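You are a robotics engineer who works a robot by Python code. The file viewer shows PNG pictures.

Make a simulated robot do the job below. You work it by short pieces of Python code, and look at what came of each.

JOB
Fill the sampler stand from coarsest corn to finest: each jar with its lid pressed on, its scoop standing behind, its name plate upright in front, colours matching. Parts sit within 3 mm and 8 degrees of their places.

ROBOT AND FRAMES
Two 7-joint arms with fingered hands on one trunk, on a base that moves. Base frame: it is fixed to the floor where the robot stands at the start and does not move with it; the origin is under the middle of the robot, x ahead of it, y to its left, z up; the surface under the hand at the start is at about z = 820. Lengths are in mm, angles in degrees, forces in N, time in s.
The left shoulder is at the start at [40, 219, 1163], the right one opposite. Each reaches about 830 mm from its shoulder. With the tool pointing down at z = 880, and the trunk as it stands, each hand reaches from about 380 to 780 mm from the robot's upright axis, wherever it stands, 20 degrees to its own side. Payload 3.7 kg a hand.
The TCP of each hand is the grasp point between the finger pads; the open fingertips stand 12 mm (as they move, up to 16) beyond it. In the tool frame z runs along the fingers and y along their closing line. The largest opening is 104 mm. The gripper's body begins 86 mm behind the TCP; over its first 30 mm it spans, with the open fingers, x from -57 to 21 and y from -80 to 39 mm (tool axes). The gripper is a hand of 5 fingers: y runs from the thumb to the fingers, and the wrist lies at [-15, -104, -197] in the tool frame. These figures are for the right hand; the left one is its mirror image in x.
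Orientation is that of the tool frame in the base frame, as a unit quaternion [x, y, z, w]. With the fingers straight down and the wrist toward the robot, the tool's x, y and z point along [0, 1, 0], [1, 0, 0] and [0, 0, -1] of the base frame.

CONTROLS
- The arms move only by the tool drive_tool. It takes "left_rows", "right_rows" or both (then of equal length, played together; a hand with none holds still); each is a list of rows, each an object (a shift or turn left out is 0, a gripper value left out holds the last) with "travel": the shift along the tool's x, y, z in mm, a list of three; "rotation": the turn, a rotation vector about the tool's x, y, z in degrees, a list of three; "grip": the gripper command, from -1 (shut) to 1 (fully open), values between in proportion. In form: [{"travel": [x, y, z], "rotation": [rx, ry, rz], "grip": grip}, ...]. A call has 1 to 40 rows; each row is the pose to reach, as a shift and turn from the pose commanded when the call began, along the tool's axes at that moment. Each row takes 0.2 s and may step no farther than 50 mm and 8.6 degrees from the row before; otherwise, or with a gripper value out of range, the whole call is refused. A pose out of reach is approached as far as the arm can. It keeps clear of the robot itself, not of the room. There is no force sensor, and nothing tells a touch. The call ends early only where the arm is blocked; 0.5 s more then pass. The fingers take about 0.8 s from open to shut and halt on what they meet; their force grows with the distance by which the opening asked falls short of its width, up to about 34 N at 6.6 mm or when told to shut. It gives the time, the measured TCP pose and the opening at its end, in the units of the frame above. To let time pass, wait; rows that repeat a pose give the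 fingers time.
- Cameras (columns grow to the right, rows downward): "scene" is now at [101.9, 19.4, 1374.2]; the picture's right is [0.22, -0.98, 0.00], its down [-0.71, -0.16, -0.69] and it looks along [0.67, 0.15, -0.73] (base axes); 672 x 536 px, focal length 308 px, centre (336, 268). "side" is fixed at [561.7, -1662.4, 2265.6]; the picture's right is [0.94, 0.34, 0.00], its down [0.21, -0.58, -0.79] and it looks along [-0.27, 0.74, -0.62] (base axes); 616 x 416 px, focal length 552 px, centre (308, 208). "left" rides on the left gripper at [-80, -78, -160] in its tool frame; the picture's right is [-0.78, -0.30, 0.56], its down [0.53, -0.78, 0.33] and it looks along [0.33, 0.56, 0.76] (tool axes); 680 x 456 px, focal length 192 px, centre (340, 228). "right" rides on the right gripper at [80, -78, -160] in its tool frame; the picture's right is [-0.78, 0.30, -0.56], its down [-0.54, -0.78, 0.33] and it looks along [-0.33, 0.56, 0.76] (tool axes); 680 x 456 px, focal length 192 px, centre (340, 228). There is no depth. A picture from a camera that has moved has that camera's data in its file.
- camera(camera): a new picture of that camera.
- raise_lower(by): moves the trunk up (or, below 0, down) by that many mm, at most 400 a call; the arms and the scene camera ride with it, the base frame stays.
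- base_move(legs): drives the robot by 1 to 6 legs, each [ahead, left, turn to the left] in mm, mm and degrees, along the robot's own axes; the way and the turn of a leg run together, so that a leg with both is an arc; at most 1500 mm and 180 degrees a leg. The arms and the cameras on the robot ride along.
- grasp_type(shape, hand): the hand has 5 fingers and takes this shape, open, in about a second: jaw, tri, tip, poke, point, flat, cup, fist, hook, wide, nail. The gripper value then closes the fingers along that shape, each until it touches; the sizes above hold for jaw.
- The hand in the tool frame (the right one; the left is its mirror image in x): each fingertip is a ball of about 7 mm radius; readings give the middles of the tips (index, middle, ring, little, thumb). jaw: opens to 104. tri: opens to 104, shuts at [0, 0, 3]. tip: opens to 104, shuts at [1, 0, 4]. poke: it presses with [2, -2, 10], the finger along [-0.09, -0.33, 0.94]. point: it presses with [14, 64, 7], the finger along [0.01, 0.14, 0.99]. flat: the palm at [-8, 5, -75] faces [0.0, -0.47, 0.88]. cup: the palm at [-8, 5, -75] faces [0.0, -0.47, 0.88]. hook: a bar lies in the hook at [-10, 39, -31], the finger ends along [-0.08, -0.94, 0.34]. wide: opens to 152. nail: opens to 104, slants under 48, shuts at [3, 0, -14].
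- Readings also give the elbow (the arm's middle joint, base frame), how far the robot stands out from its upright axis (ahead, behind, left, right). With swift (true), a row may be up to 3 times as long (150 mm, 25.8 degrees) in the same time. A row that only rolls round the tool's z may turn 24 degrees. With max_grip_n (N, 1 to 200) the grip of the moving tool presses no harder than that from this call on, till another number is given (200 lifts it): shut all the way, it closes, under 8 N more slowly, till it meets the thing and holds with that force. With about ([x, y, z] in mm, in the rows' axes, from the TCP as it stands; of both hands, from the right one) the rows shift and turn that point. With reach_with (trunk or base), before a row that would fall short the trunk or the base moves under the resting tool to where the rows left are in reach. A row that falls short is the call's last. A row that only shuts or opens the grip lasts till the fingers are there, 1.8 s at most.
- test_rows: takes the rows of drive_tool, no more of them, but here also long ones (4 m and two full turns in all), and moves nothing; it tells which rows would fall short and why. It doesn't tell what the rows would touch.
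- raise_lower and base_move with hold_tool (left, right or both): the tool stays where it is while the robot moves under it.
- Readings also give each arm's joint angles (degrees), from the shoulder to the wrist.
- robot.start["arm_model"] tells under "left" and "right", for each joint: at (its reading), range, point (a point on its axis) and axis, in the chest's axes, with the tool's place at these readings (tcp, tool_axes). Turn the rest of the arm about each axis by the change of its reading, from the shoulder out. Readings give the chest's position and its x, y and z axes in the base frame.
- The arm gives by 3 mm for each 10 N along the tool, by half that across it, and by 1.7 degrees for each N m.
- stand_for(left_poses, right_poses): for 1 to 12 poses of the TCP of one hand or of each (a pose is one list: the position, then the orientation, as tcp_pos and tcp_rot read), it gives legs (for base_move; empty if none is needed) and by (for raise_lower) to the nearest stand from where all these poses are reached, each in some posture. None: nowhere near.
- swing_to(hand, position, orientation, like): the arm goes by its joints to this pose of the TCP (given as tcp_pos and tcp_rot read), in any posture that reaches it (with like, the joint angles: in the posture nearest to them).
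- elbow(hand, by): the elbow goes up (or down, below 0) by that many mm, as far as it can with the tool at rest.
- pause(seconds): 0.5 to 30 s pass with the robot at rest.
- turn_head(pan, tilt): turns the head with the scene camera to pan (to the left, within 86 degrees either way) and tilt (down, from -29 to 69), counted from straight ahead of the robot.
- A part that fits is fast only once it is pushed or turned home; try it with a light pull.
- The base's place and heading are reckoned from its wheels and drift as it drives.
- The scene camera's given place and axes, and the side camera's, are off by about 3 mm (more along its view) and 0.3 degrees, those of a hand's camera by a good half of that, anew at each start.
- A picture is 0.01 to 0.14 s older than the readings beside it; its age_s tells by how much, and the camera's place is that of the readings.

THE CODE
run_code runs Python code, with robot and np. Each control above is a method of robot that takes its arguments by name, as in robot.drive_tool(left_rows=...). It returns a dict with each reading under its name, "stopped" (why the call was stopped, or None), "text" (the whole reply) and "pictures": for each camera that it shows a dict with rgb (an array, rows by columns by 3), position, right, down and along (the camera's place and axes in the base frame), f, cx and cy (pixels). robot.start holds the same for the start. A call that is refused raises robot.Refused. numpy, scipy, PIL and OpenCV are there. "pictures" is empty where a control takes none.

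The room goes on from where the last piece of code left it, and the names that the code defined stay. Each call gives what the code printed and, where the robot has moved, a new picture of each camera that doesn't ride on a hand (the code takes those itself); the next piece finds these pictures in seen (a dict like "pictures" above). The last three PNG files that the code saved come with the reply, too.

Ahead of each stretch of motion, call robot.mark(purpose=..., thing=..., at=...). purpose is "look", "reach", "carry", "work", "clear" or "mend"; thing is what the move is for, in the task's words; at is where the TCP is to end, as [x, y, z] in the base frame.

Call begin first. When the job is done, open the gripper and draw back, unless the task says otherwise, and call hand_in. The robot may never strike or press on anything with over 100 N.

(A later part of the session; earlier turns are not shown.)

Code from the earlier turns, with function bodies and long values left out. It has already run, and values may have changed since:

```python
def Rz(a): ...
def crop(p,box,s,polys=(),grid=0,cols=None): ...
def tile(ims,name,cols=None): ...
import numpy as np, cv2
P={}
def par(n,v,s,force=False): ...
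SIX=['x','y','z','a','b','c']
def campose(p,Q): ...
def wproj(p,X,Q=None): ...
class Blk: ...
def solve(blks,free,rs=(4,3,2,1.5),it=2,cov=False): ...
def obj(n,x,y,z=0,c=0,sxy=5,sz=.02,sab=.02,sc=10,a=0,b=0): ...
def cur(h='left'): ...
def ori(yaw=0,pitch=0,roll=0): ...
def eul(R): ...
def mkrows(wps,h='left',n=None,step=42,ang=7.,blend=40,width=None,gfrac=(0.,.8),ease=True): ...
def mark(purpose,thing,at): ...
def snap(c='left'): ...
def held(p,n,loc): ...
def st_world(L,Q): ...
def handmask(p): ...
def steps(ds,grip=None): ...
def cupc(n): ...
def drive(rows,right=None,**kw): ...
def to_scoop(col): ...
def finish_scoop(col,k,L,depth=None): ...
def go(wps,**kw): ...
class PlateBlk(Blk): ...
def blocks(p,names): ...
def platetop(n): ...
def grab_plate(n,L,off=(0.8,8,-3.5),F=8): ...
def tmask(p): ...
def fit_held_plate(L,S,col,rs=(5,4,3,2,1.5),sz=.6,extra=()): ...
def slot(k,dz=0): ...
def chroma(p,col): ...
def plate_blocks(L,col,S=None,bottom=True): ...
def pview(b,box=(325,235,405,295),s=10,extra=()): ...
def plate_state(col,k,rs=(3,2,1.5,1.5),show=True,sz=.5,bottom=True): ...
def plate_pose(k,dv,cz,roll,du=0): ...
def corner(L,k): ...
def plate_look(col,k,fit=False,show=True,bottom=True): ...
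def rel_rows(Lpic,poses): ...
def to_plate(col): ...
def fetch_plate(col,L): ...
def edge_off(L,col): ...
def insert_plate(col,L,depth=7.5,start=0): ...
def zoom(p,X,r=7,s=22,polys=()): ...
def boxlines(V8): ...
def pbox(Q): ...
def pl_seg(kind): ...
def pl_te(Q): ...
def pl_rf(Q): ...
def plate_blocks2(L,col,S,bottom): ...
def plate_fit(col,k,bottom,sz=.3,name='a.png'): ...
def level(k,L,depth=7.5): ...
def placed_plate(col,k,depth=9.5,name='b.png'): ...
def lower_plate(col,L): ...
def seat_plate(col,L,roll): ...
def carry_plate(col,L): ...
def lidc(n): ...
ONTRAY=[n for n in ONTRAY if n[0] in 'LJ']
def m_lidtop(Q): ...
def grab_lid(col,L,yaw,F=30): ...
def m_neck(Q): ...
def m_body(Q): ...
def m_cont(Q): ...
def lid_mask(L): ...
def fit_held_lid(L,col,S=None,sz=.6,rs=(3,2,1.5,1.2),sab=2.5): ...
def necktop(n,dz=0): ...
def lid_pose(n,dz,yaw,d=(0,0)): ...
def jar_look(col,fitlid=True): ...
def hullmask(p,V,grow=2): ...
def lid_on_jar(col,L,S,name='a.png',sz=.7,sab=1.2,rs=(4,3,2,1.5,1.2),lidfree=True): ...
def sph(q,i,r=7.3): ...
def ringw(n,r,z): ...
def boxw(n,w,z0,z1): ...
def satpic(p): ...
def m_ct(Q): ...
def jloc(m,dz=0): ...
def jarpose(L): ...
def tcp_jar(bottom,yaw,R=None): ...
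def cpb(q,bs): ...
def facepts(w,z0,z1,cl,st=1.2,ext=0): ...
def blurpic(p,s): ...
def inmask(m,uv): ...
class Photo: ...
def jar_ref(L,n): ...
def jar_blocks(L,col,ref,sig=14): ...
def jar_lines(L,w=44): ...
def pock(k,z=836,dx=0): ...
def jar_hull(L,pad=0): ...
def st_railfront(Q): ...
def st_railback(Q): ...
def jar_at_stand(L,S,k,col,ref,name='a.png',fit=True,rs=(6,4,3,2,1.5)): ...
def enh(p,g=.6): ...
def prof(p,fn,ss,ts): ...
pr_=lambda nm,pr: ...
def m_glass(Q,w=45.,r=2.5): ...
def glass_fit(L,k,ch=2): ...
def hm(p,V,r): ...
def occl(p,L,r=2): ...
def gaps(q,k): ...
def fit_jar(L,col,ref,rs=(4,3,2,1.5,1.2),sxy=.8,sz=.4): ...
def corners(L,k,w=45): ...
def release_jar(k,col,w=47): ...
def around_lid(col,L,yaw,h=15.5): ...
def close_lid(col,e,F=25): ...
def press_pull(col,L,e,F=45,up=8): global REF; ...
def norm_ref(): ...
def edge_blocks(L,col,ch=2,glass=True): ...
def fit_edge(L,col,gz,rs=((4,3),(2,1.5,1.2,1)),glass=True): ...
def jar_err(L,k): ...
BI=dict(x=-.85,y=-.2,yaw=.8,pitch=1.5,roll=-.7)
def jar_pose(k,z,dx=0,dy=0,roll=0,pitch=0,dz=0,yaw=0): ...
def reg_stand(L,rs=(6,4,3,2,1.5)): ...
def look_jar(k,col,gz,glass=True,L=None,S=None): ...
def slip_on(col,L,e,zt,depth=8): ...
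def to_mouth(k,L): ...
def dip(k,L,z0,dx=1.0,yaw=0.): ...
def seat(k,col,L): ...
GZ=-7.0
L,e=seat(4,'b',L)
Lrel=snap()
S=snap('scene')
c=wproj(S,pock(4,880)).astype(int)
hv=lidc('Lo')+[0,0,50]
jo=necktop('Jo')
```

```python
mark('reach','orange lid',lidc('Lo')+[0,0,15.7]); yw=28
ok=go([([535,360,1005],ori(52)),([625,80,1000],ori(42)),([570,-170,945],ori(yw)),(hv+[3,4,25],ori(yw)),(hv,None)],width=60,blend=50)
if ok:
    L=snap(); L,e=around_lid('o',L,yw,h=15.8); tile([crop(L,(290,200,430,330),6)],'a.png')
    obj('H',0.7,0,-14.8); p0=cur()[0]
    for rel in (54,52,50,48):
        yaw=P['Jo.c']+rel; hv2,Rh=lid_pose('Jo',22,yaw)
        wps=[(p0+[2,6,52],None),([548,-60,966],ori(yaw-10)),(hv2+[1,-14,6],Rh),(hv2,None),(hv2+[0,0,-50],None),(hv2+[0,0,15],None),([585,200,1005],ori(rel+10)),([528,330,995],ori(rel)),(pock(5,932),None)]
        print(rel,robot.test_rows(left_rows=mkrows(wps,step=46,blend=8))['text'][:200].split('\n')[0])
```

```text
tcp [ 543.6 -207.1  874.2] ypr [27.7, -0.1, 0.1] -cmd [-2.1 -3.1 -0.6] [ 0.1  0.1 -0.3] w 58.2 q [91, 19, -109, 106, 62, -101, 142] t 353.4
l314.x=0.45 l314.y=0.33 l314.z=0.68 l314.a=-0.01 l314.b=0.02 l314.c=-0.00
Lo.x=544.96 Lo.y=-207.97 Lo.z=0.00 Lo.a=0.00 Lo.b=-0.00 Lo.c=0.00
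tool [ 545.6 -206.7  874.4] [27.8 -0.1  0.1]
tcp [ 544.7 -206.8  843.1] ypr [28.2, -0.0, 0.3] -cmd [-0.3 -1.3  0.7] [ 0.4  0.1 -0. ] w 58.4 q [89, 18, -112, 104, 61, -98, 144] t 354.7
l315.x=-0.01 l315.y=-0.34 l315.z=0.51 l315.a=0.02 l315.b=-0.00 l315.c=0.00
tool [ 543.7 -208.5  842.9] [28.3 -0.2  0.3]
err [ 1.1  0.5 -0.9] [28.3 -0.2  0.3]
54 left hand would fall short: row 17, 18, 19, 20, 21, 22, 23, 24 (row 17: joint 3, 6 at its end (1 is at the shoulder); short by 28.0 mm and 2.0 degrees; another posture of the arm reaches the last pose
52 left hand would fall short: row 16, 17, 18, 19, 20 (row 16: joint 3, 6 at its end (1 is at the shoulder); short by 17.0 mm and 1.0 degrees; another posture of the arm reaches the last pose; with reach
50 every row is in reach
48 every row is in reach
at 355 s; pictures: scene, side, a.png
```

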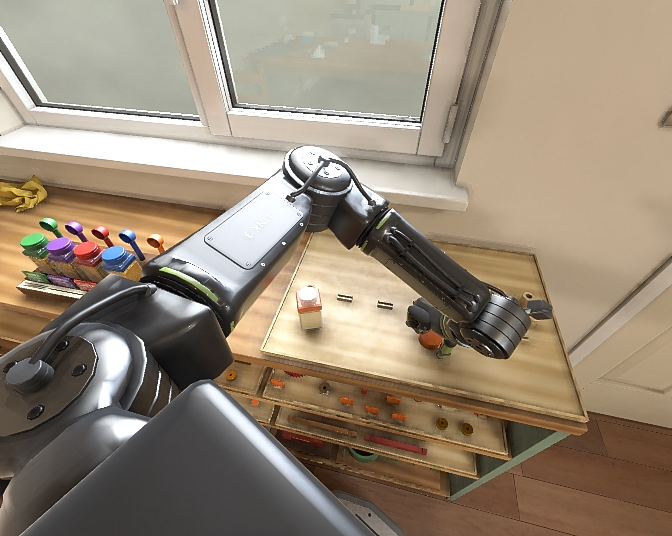

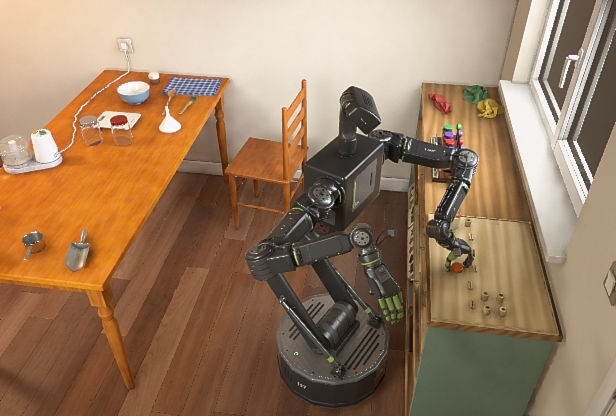

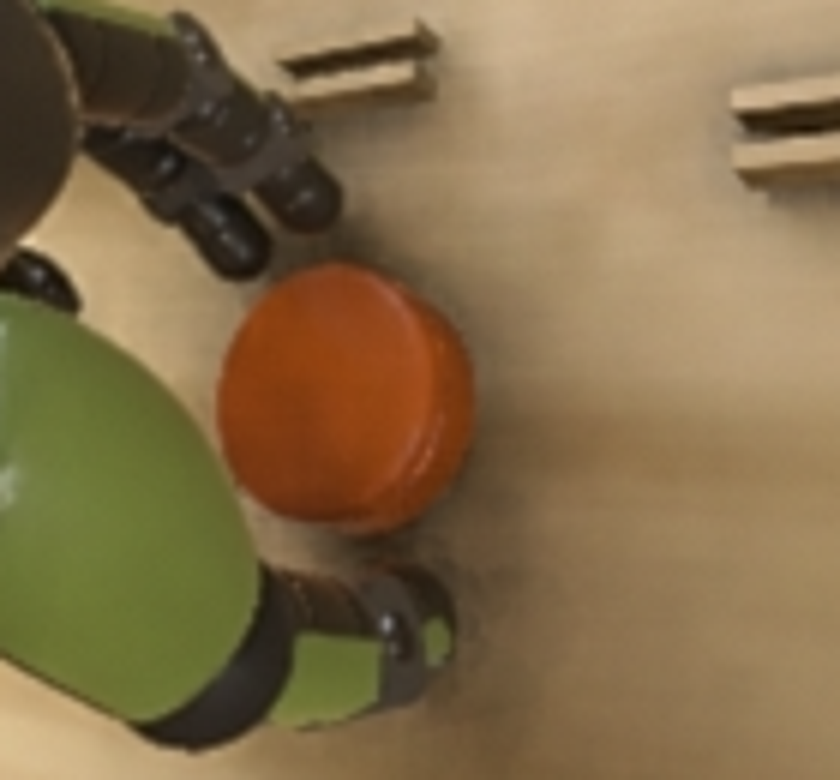

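```python
Lpre=L
Lg_=close_lid('o',np.array([1.1,0.5,-0.8]))
yaw=P['Jo.c']+50; hv2,Rh=lid_pose('Jo',22,yaw); p0=cur()[0]
ok=go([(p0+[2,6,52],None),([548,-60,966],ori(yaw-10)),(hv2+[1,-14,6],Rh),(hv2,None)],blend=45)
L=snap(); S=snap('scene')
tile([crop(q,(315,230,390,305),7) for q in (Lpre,Lg_,L)],'b.png')
e=lid_on_jar('o',L,S,sab=.5)
```

```text
tcp [ 544.9 -207.3  842. ] ypr [28.3, -0.0, 0.4] -cmd [-1.2 -2.4  0.5] [0.6 0.1 0.1] w 58.4 q [89, 18, -112, 103, 61, -98, 144] t 355.0
tcp [ 544.7 -207.3  842. ] ypr [28.3, -0.0, 0.4] -cmd [-1.4 -2.3  0.5] [0.6 0.1 0.1] w 36.9 q [89, 18, -112, 103, 61, -98, 144] t 356.3
l316.x=0.00 l316.y=0.00 l316.z=0.00 l316.a=0.00 l316.b=0.00 l316.c=0.00
tool [ 543.6 -208.   842. ] [28.4 -0.1  0.3]
H.x=0.22(0.20) H.y=0.75(0.17) H.z=-15.87(0.28) H.a=0.00(0.29) H.b=0.05(0.29) H.c=0.00(0.01)
tcp [537.4  35.1 952.6] ypr [73.0, 0.0, -0.1] -cmd [ 0.8 -4.6 -1.7] [ 0.4  0.2 -0.3] w 32.1 q [116, 54, -124, 128, 86, -107, 167] t 359.5
H.x=0.91(0.34) H.y=-0.26(0.30) H.z=-15.31(0.51) H.a=-0.05(0.48) H.b=0.06(0.49) H.c=-0.00(0.01)
l317.x=1.13(0.48) l317.y=1.58(0.47) l317.z=-1.57(0.70) l317.a=-0.10(0.11) l317.b=0.07(0.11) l317.c=0.01(0.11)
lid-neck [2.14, -1.46, 18.27] ypr [73.2 -0.1 -0.2] tool z 952.9
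at 360 s; pictures: scene, side, b.png, a.png
```

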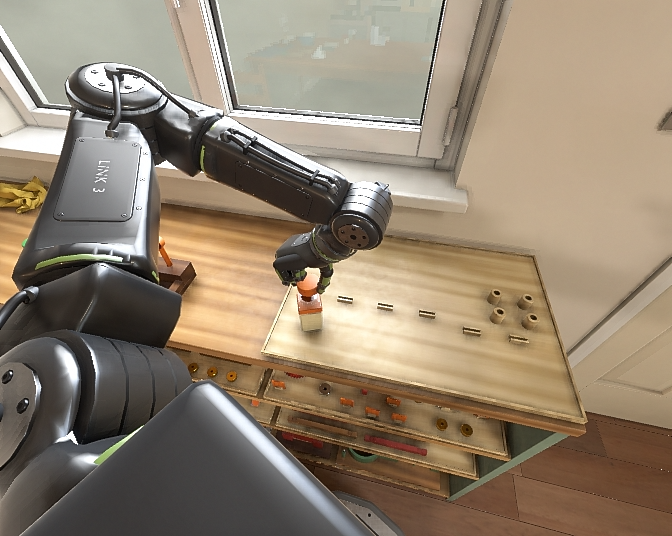

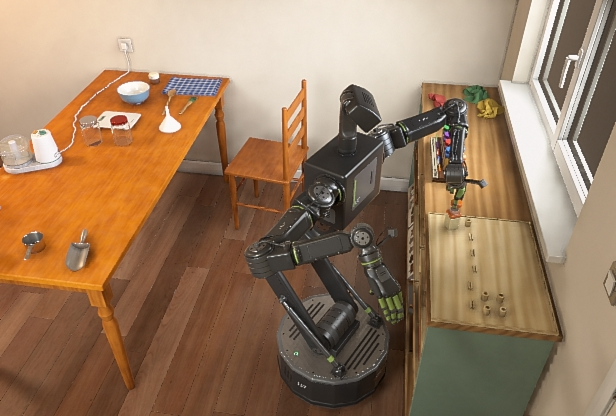

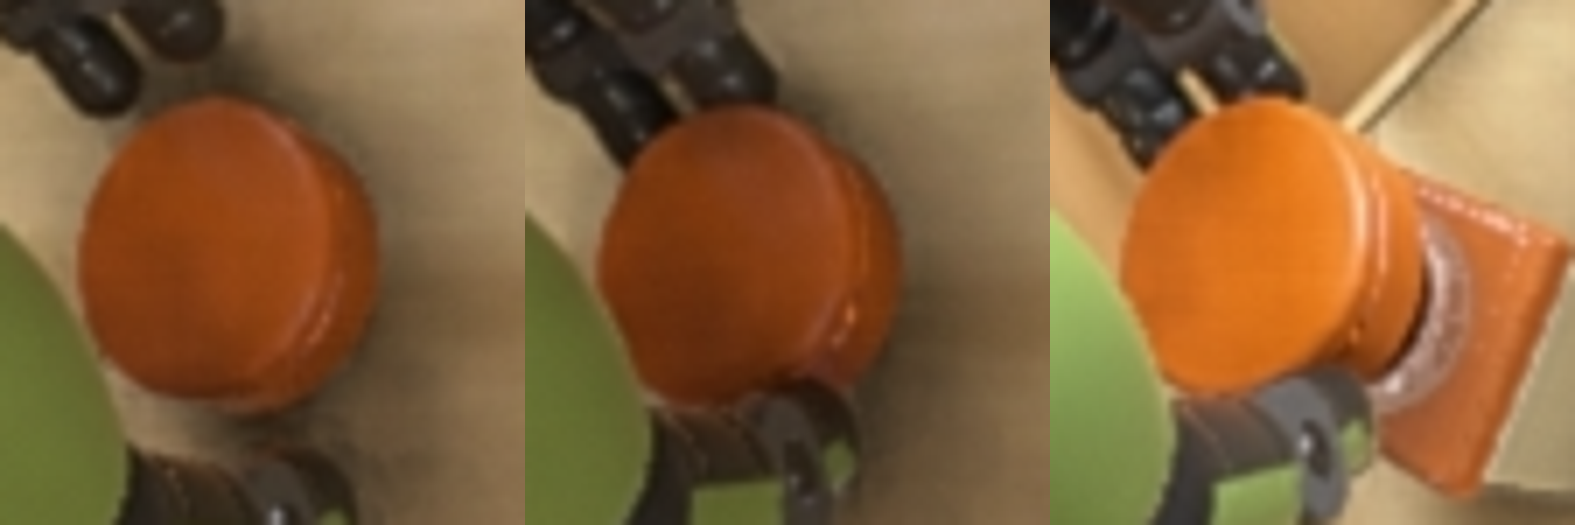

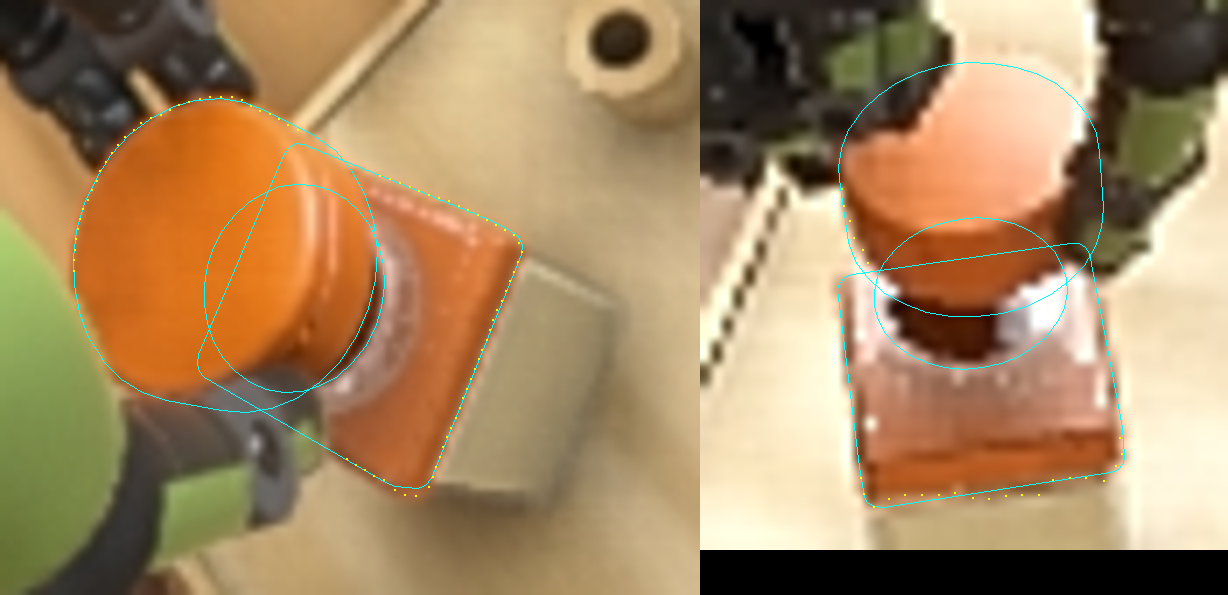

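```python
d=np.array([0,0,3.])-e
t=robot.test_rows(left_rows=steps([d,d+[0,0,-15],d+[0,0,-32]]))['text']; print(t[:200])
if t.startswith('every'):
    drive(steps([d*[.6,.6,.35],d*[1,1,.8],d]))
    L=snap(); S=snap('scene'); e=lid_on_jar('o',L,S,sab=.5,sz=.3)
```

```text
every row is in reach
left fingertips at the last pose, as now bent (base frame): [[528.0, 168.0, 903.0], [510.0, 169.0, 903.0], [491.0, 142.0, 972.0], [479.0, 143.0, 978.0], [514.0, 120.0, 905.0]]
tcp [534.2  39.1 939. ] ypr [73.0, 0.0, -0.1] -cmd [-0.4 -2.  -0. ] [ 0.4  0.2 -0.3] w 32.1 q [116, 53, -126, 128, 85, -105, 168] t 360.4
H.x=1.02(0.23) H.y=-0.28(0.27) H.z=-15.28(0.29) H.a=-0.04(0.49) H.b=0.08(0.49) H.c=0.00(0.01)
l319.x=0.50(0.46) l319.y=0.77(0.45) l319.z=-0.39(0.76) l319.a=-0.05(0.11) l319.b=0.03(0.11) l319.c=-0.02(0.11)
lid-neck [0.41, 1.12, 3.97] ypr [73.1 -0.1 -0.2] tool z 938.6
at 360 s; pictures: scene, side, a.png
```

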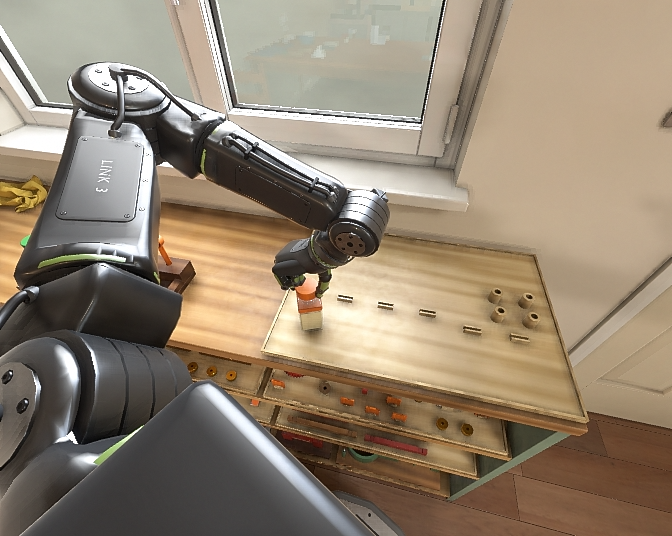

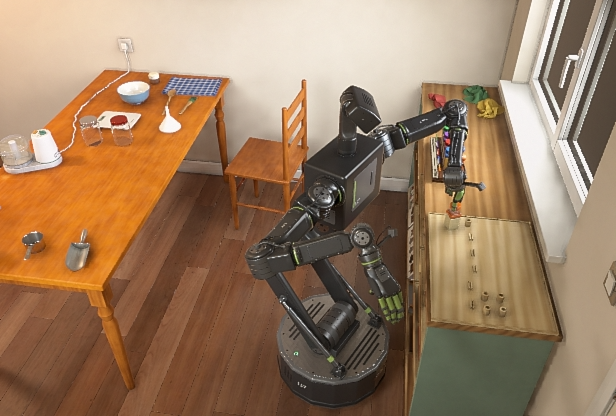

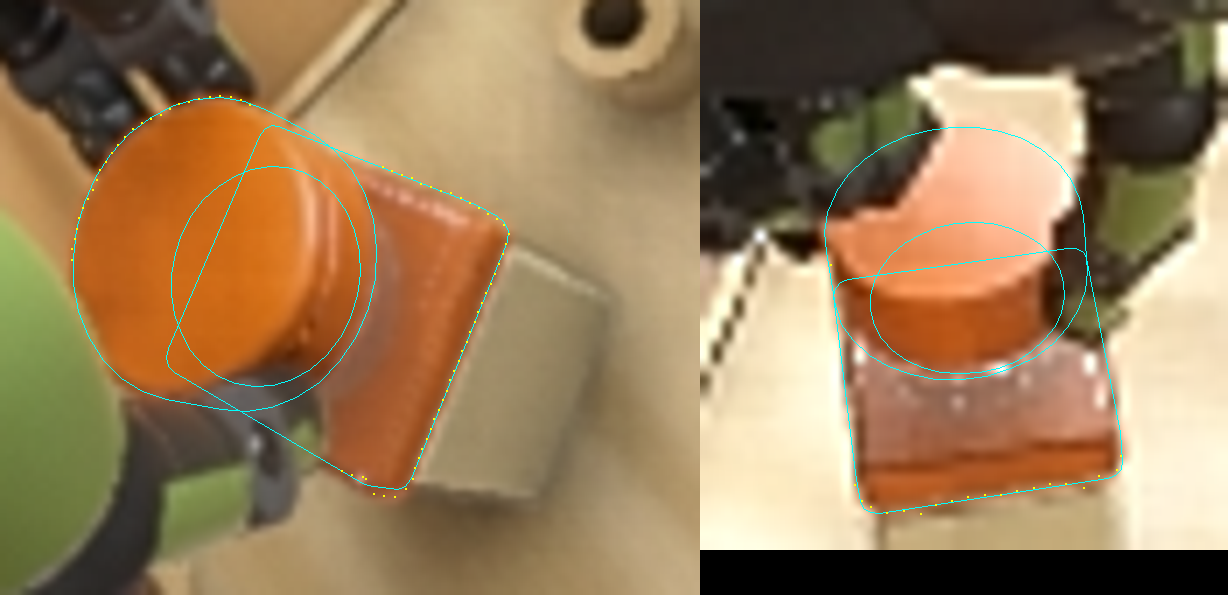

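```python
d=np.array([-.8,-.9,0])
drive(steps([d+[0,0,-1.6],d+[0,0,-3.8],d+[0,0,-7.3],d+[0,0,-11.3]]))
L=snap(); S=snap('scene'); e=lid_on_jar('o',L,S,sab=.5,sz=.3)
```

```text
tcp [533.   36.9 928.3] ypr [73.1, 0.0, -0.1] -cmd [-0.8 -3.2  0.5] [ 0.4  0.2 -0.2] w 31.5 q [114, 53, -127, 128, 84, -104, 170] t 361.6
H.x=0.81(0.24) H.y=-0.46(0.29) H.z=-15.30(0.28) H.a=-0.04(0.50) H.b=0.10(0.50) H.c=0.00(0.01)
l321.x=1.88(0.45) l321.y=0.19(0.44) l321.z=0.56(0.80) l321.a=-0.00(0.11) l321.b=0.09(0.11) l321.c=-0.03(0.11)
lid-neck [-0.78, 1.0, -8.83] ypr [73.1 -0.1 -0.3] tool z 925.8
at 362 s; pictures: scene, side, a.png
```

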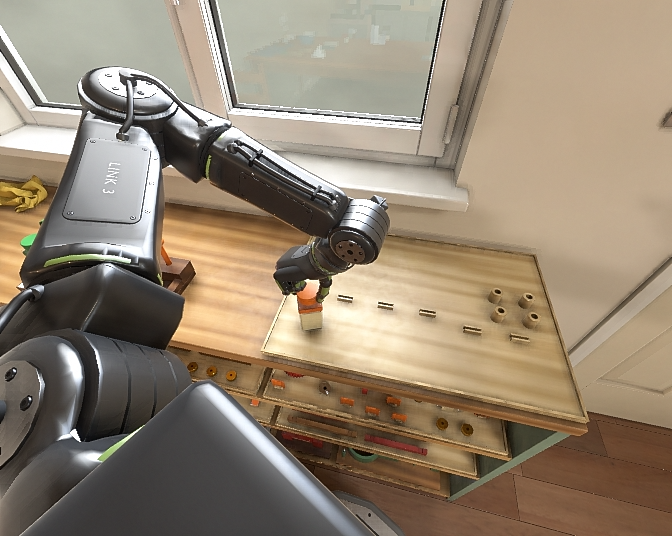

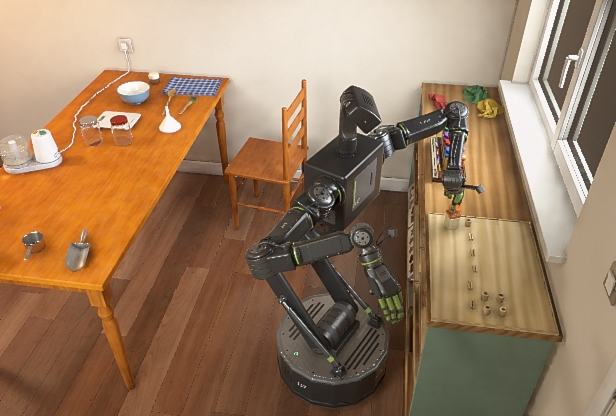

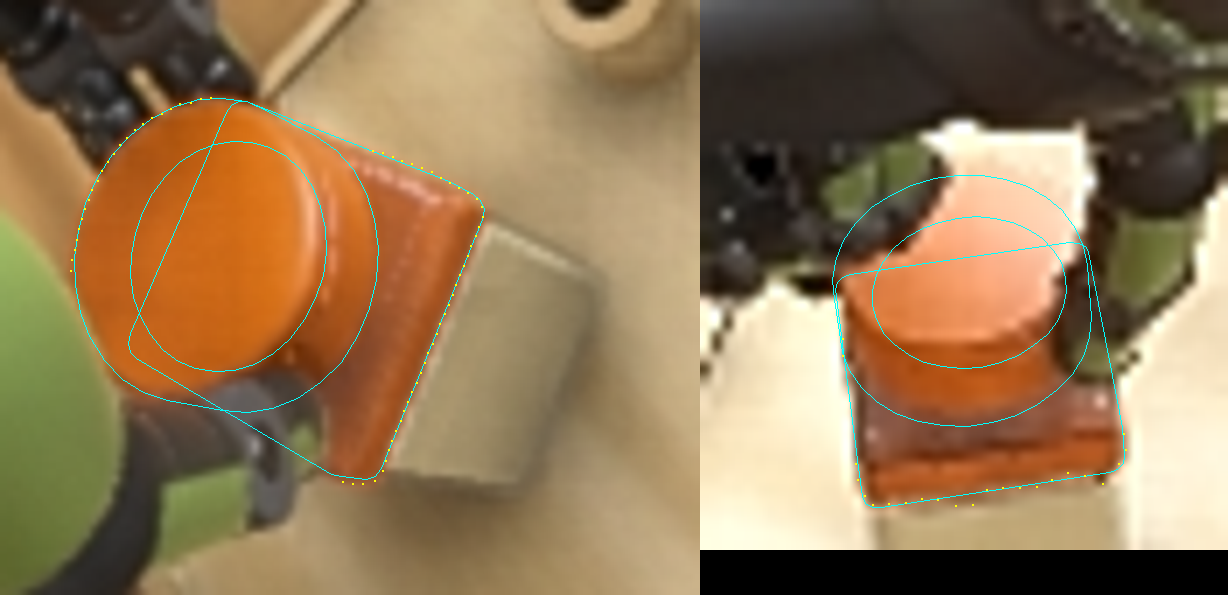

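```python
t=robot.test_rows(left_rows=steps([[0,0,-10],[0,0,-21]]))['text']; print(t[:200])
if t.startswith('every'):
    L=press_pull('o',L,np.array([-.3,.3,-7.5]),F=50)
```

```text
every row is in reach
left fingertips at the last pose, as now bent (base frame): [[527.0, 166.0, 903.0], [510.0, 168.0, 903.0], [491.0, 142.0, 973.0], [479.0, 142.0, 978.0], [514.0, 117.0, 904.0]]
tcp [532.8  36.4 920. ] ypr [73.0, -0.8, -0.2] -cmd [-1.2 -3.4 10.7] [ 0.3 -0.6 -0.3] w 34.0 q [112, 53, -127, 128, 82, -103, 170] t 362.7
H.x=2.01(0.39) H.y=0.39(0.42) H.z=-14.86(0.54) H.a=-0.03(0.50) H.b=0.09(0.50) H.c=0.00(0.01)
l323.x=1.38(0.44) l323.y=0.78(0.43) l323.z=0.20(0.90) l323.a=-0.04(0.11) l323.b=0.06(0.11) l323.c=-0.05(0.11)
lid-neck [-0.62, 1.33, -13.98] ypr [73.2 -0.7 -0.4] tool z 920.2
ref {'x': 0.8949865194393491, 'y': -0.7180767492480052, 'z': -5.034759771311384, 'a': 0.7219215387734685, 'b': -0.13835981448329382, 'c': -49.839105591217624}
tcp [534.5  36.  932.7] ypr [73.0, 0.1, -0.4] -cmd [ 0.3 -3.9 -0.6] [ 0.1  0.2 -0.3] w 32.9 q [114, 53, -126, 128, 84, -105, 169] t 364.0
G [1.29, -0.68, -5.25, -0.26, 2.69, -49.94] bottom in hand [ -2.9  -1.1 -94.2] rms 6.9
jar bottom [534.   33.6 838.6] [23.2  0.6 -2.9]
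at 364 s; pictures: scene, side, a.png, b.png
```

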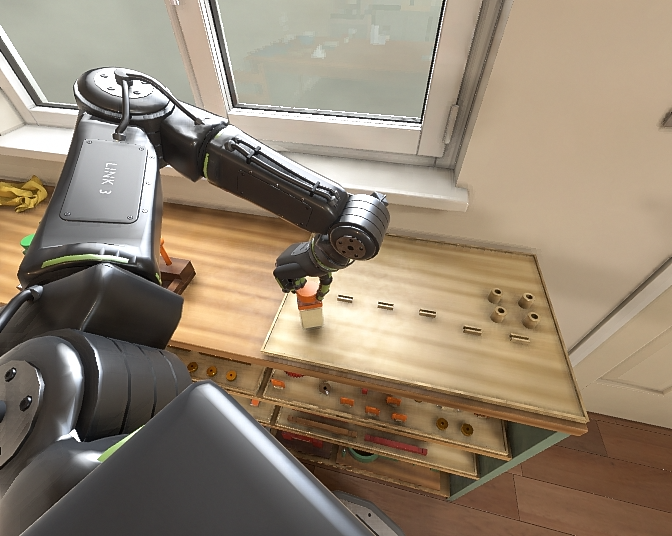

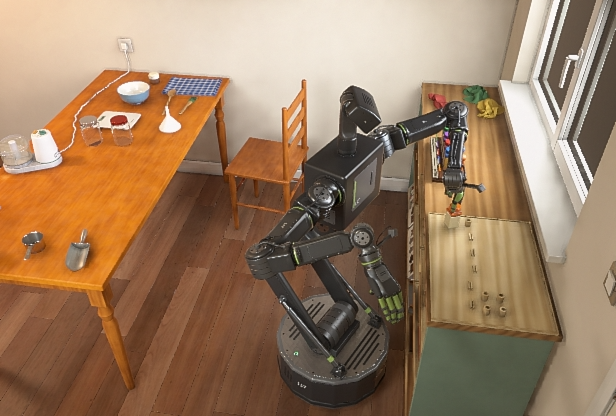

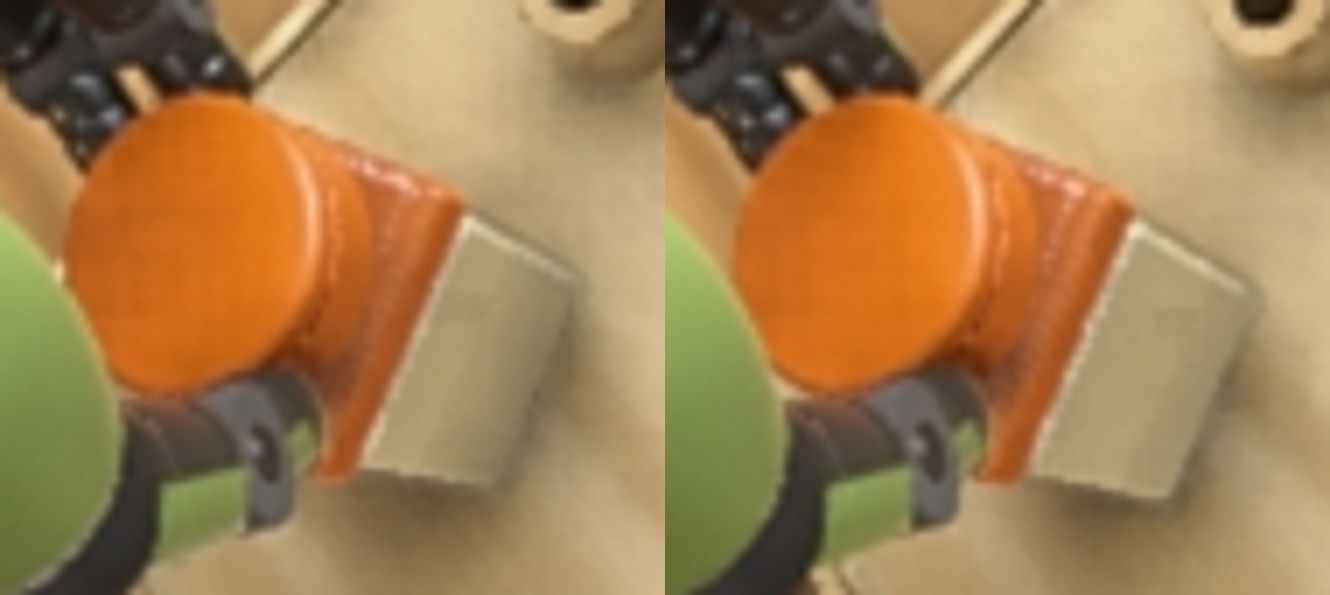

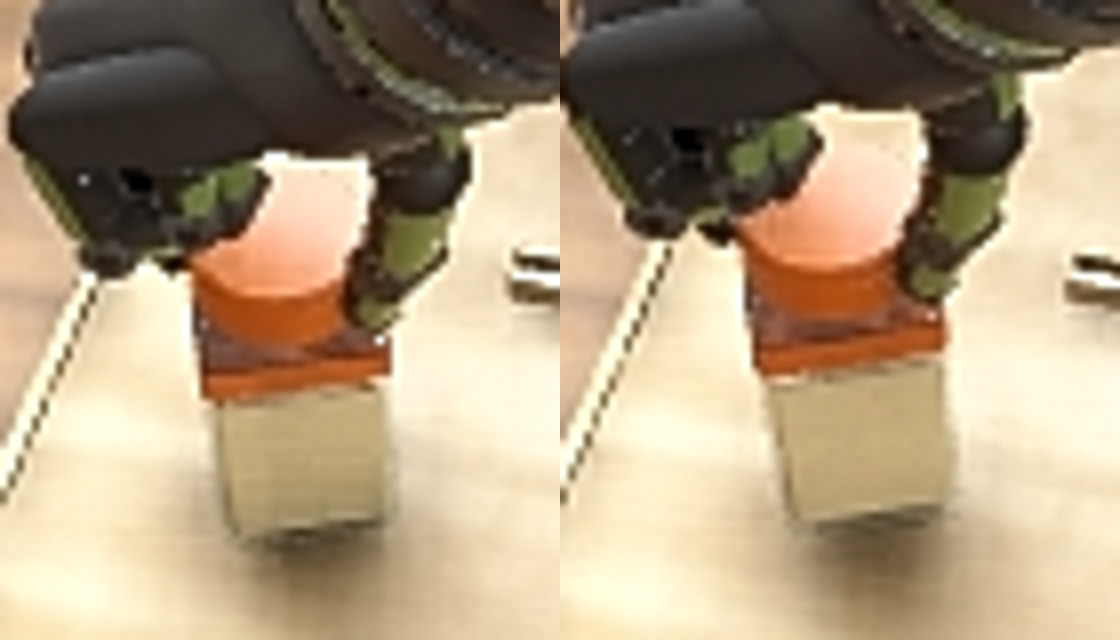

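```python
GZ=-7.1; ONTRAY.remove('Jo'); BI0=dict(BI); BI.update(x=0,y=0,yaw=0,pitch=0,roll=0)
for k,v in zip(SIX,(1.6,0.0,GZ,-0.2,2.5,-49.9)): P['G.'+k]=v
hov,Rp=jar_pose(5,884,-7,-4,roll=2.5); print(hov,eul(Rp))
mark('carry','orange jar',jar_pose(5,836)[0])
p0=cur()[0]
for via in ([575,190,1005],[590,190,1005],[610,180,1005]):
    wps=[(p0+[8,6,36],ori(69)),(via,ori(58)),([526,325,998],Rp),(hov,None)]
    rows=mkrows(wps,step=40,blend=45); t=robot.test_rows(left_rows=rows)['text']; print(len(rows),t[:200])
    if t.startswith('every'): break
if t.startswith('every'):
    drive(rows); L=snap(); S=snap('scene')
    c=wproj(S,pock(5,880)).astype(int)
    tile([crop(L,(310,205,480,375),6),crop(S,(c[0]-45,c[1]-55,c[0]+55,c[1]+45),9)],'a.png')
```

```text
[530.7 381.  979.9] [50.6 -1.4  4.6]
13 left hand would fall short: row 6, 7, 8, 9, 10, 11, 12, 13 (row 6: joint 6 at its end (1 is at the shoulder); short by 21.0 mm and 2.0 degrees; another posture of the arm reaches the last pose; with r
14 every row is in reach
left fingertips at the last pose, as now bent (base frame): [[459.0, 497.0, 979.0], [442.0, 506.0, 979.0], [415.0, 482.0, 1047.0], [404.0, 486.0, 1053.0], [428.0, 458.0, 976.0]]
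tcp [528.  381.6 982.6] ypr [50.7, -1.5, 4.7] -cmd [-0.3 -3.3  2.6] [ 0.2  0.2 -0.2] w 31.9 q [109, 128, -97, 126, 45, -90, 68] t 367.9
at 368 s; pictures: scene, side, a.png
```

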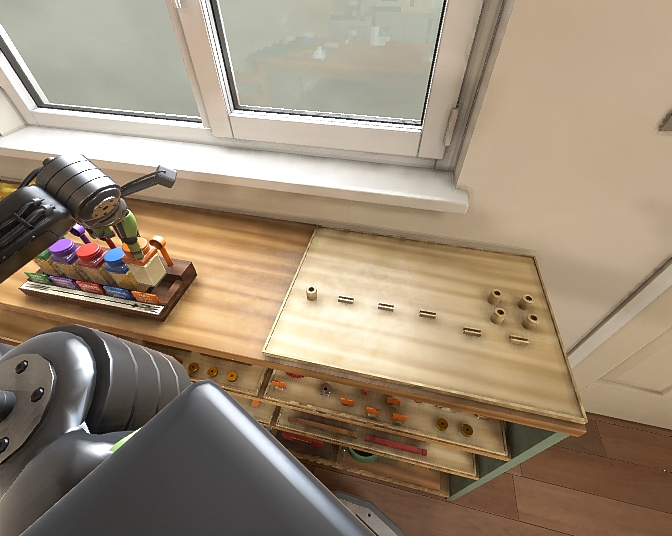

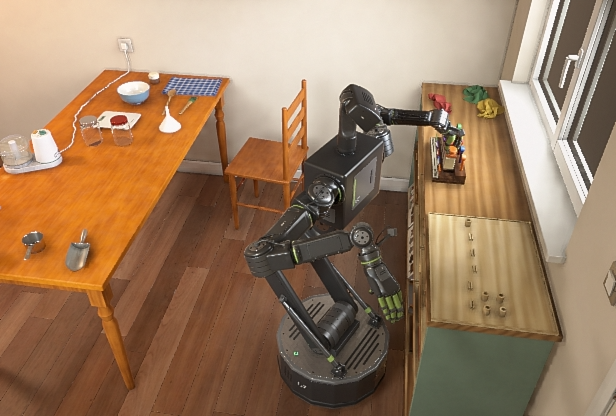

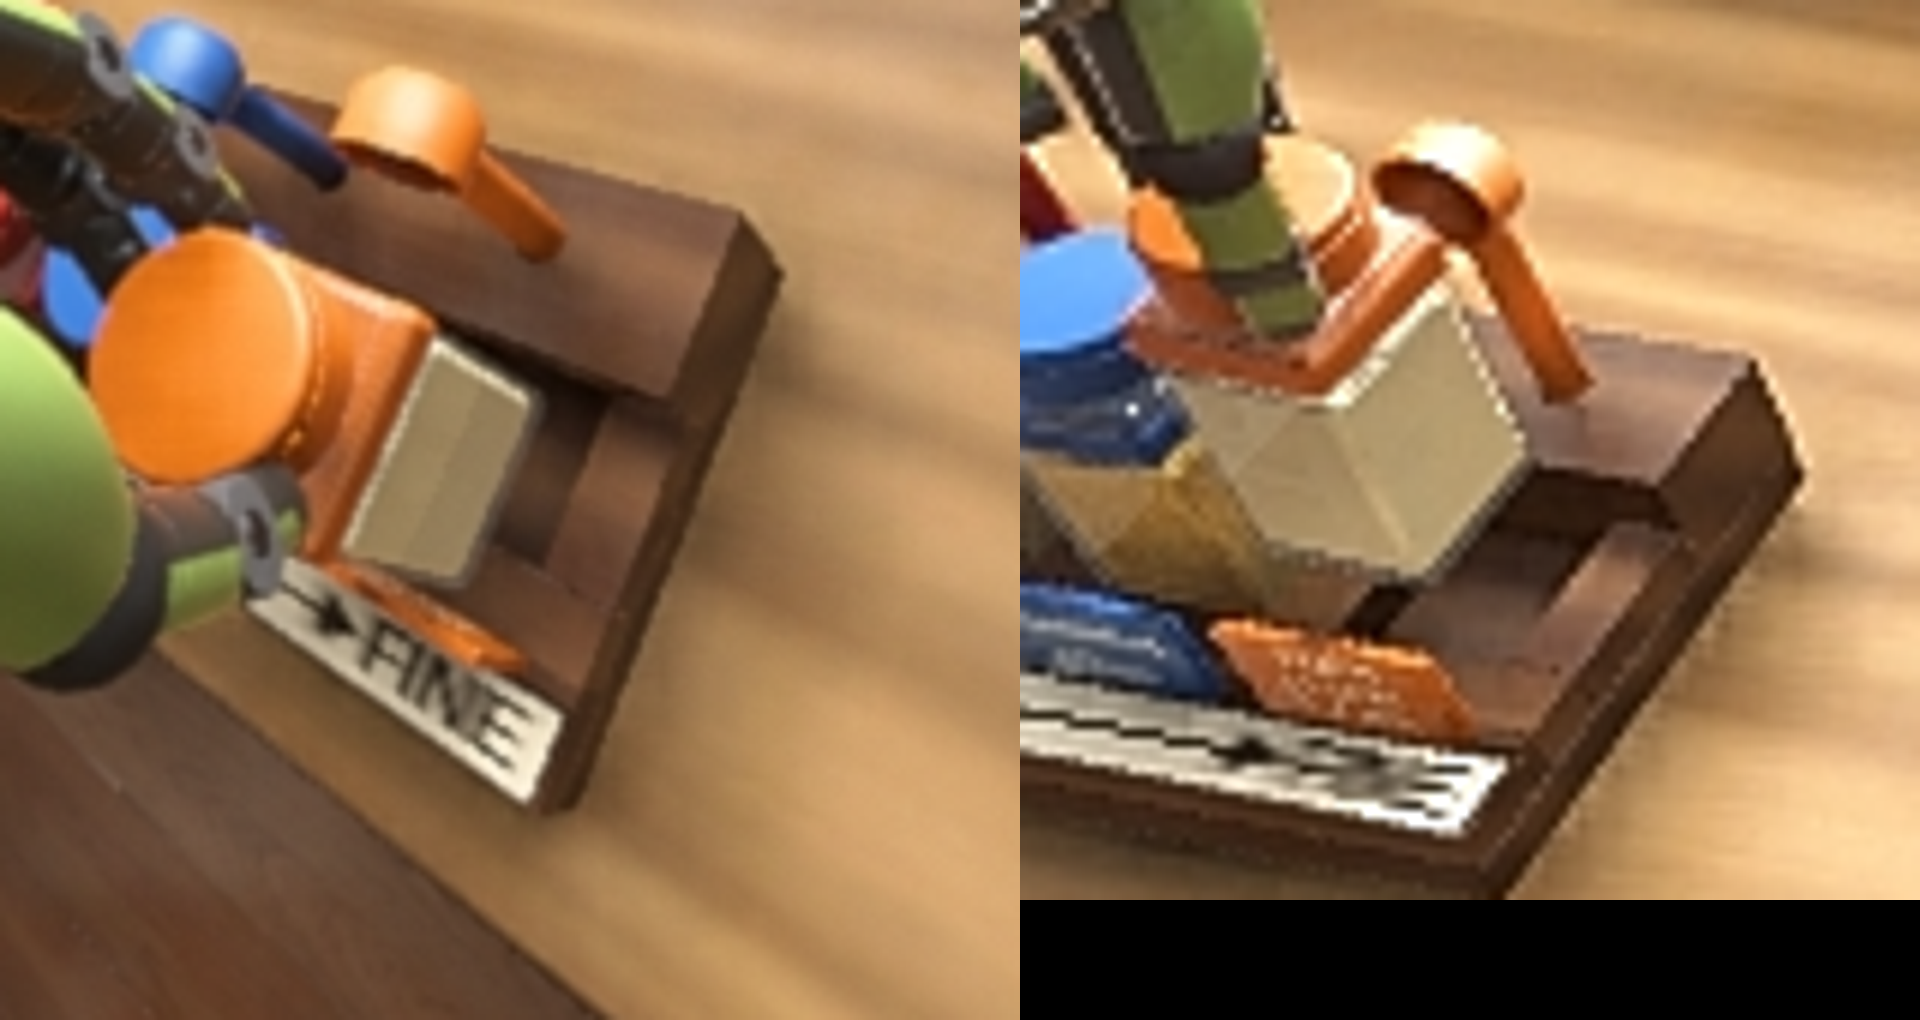

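```python
par('sd.dy',0,1.5,True); par('sd.cy',0,1.5,True); par('sd.cxx',0,1.5,True)
def st_deckend(Q):
    w=Q['sd.w']/2+Q['sd.dy']; return st_world([[-30,-w,Q['sd.z2']],[-95,-w,Q['sd.z2']]],Q)
def st_cardend(Q):
    h=Q['sd.cw']/2+Q['sd.cy']; x0,x1,z=Q['sd.cx0']+Q['sd.cxx'],Q['sd.cx1'],Q['sd.z2']+Q['sd.cz']
    return st_world([[x0+2,-h,z],[x1-2,-h,z],[x0,-h+2,z],[x0,-h+70,z]],Q)
XSEG=[]; reg_stand(Lrel); Lm=dict(Lrel); Lm['mask']=handmask(Lrel)
b=[Blk(Lm,st_deckend,'segs',thr=8,sig=.6),Blk(Lm,st_cardend,'segs',thr=40,sig=.6)]
sd=solve(b,lambda n:n in('sd.dy','sd.cy','sd.cxx'),rs=(2,1.5)); print([(k,round(P[k],2),round(sd.get(k,0),2)) for k in('sd.dy','sd.cy','sd.cxx')])
XSEG=[st_deckend,st_cardend]
_eb=edge_blocks
def edge_blocks_o(L,col,ch=2,glass=True):
    b=_eb(L,col,ch,glass)
    if glass and col=='o': b[2]=Blk(b[2].p,held(L,'G',jloc(m_ct)),'hull',sign=-1,thr=20,sig=.35)
    return b
edge_blocks=edge_blocks_o
L,e=look_jar(5,'o',GZ,L=L,S=S)
```

```text
l312.x=-0.07(0.54) l312.y=0.68(0.49) l312.z=-0.70(0.46) l312.a=-0.07(0.09) l312.b=0.01(0.10) l312.c=0.08(0.09)
[('sd.dy', np.float64(0.31), np.float64(0.14)), ('sd.cy', np.float64(-0.52), np.float64(0.17)), ('sd.cxx', np.float64(0.28), np.float64(0.12))]
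G [2.13, -1.15, -7.1, 0.78, 2.16, -50.36] sd [0.15, 0.17, 0.03, 0.2, 0.18, 0.4] bottom [ -1.2   0.1 -96. ] n [42, 20, 36] rms [0.38, 0.45, 0.5]
l327.x=0.55(0.54) l327.y=-0.31(0.52) l327.z=-1.61(0.44) l327.a=-0.03(0.09) l327.b=0.08(0.10) l327.c=-0.03(0.09)
foot [-8.2, -3.14, 36.96] ypr [-0.2, 0.4, 3.4] FL,FR,BR,BL [[-31.1, 19.9, 38.5], [-31.3, -26.0, 35.8], [14.7, -26.2, 35.4], [14.9, 19.7, 38.2]] tool [528.9 380.7 982.8]
at 368 s; pictures: a.png
```

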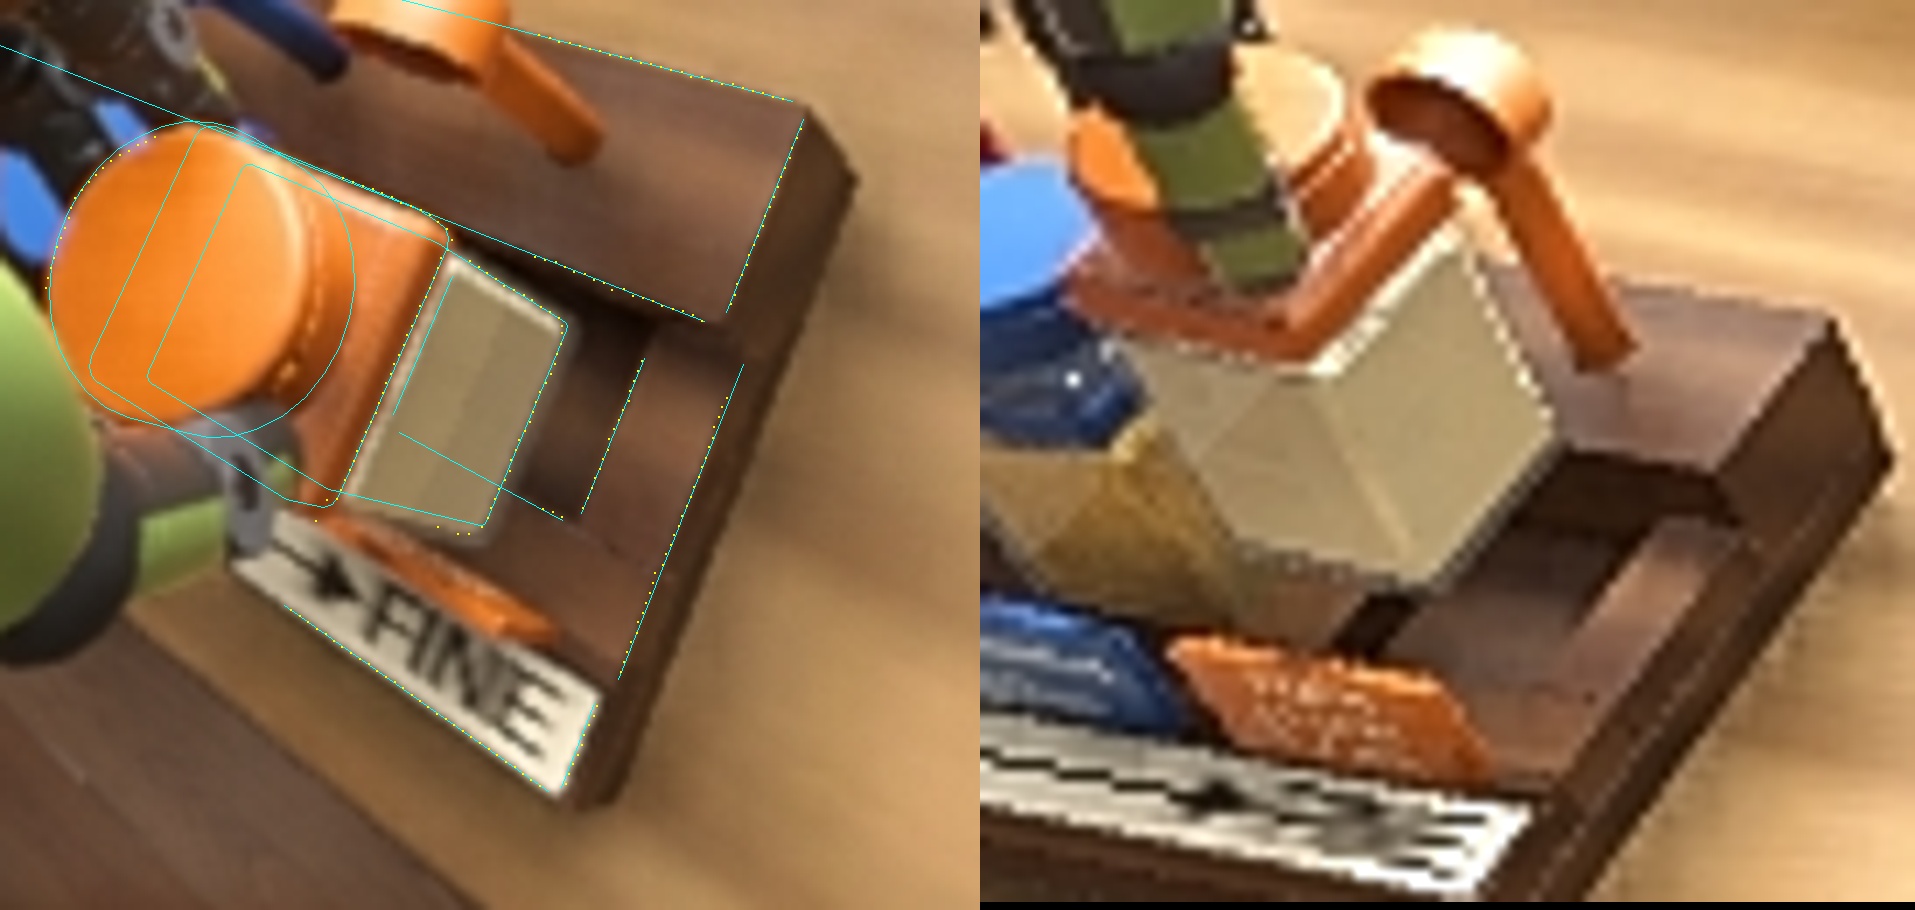

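```python
BI.update(x=0.8,pitch=0.)
to_mouth(5,L)
L,e=look_jar(5,'o',GZ); gaps(L,5); print(Rz(-P['st.c'])@(campose(L,P)[0]-pock(5,850.1)))
tile([crop(enh(L,.7),(355,250,415,312),15)],'b.png')
```

```text
tcp [532.9 384.  948.6] ypr [51.0, -2.7, 5.4] -cmd [-2.  -3.8  1.3] [-0.1  0.  -0.1] w 31.9 q [109, 129, -104, 125, 39, -85, 72] t 369.2
G [2.13, -0.56, -7.1, -0.63, 4.03, -50.19] sd [0.15, 0.17, 0.03, 0.21, 0.18, 0.39] bottom [ -4.1  -1.5 -95.9] n [41, 23, 43] rms [0.3, 0.31, 0.44]
l329.x=1.29(0.49) l329.y=0.19(0.48) l329.z=-1.36(0.37) l329.a=-0.04(0.10) l329.b=0.12(0.10) l329.c=-0.04(0.09)
foot [-3.22, -2.53, 3.43] ypr [0.3, -0.7, 1.9] FL,FR,BR,BL [[-26.3, 20.4, 3.9], [-26.1, -25.6, 2.4], [19.9, -25.4, 3.0], [19.7, 20.6, 4.5]] tool [533.3 383.3 949.3]
s            17.0 17.5 18.0 18.5 19.0 19.5 20.0 20.5 21.0 21.5 22.0 22.5 23.0 23.5 24.0 24.5 25.0 25.5 26.0 26.5 27.0 27.5
right fr R     99   90   83   78   73   67   58   47   37   30   29   32   40   49   59   66   70   71   72   73   73   74
right fr B     69   63   59   56   53   48   39   28   17   10    6    7   12   18   25   29   31   31   31   31   30   31
right bk R     94   86   80   76   71   64   54   43   32   26   25   29   38   50   61   68   72   73   73   73   72   73
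right bk B     66   61   58   56   53   47   37   25   14    6    3    5   10   18   26   31   32   32   31   30   29   29
back R        157  154  144  128  108   88   71   59   51   48   47   48   52   60   69   76   81   83   83   84   84   85
back B        116  115  108   94   77   59   43   32   26   22   19   19   21   27   35   40   43   43   43   42   42   42
front R       127  127  127  127  126  126  126  126  126  126  126  124  121  113  105   97   90   82   71   59   49   42
front B        79   79   79   79   78   78   78   79   79   79   80   80   78   74   68   64   60   54   44   33   23   16
[   0.9 -133.3  248.5]
at 369 s; pictures: scene, side, a.png, b.png
```

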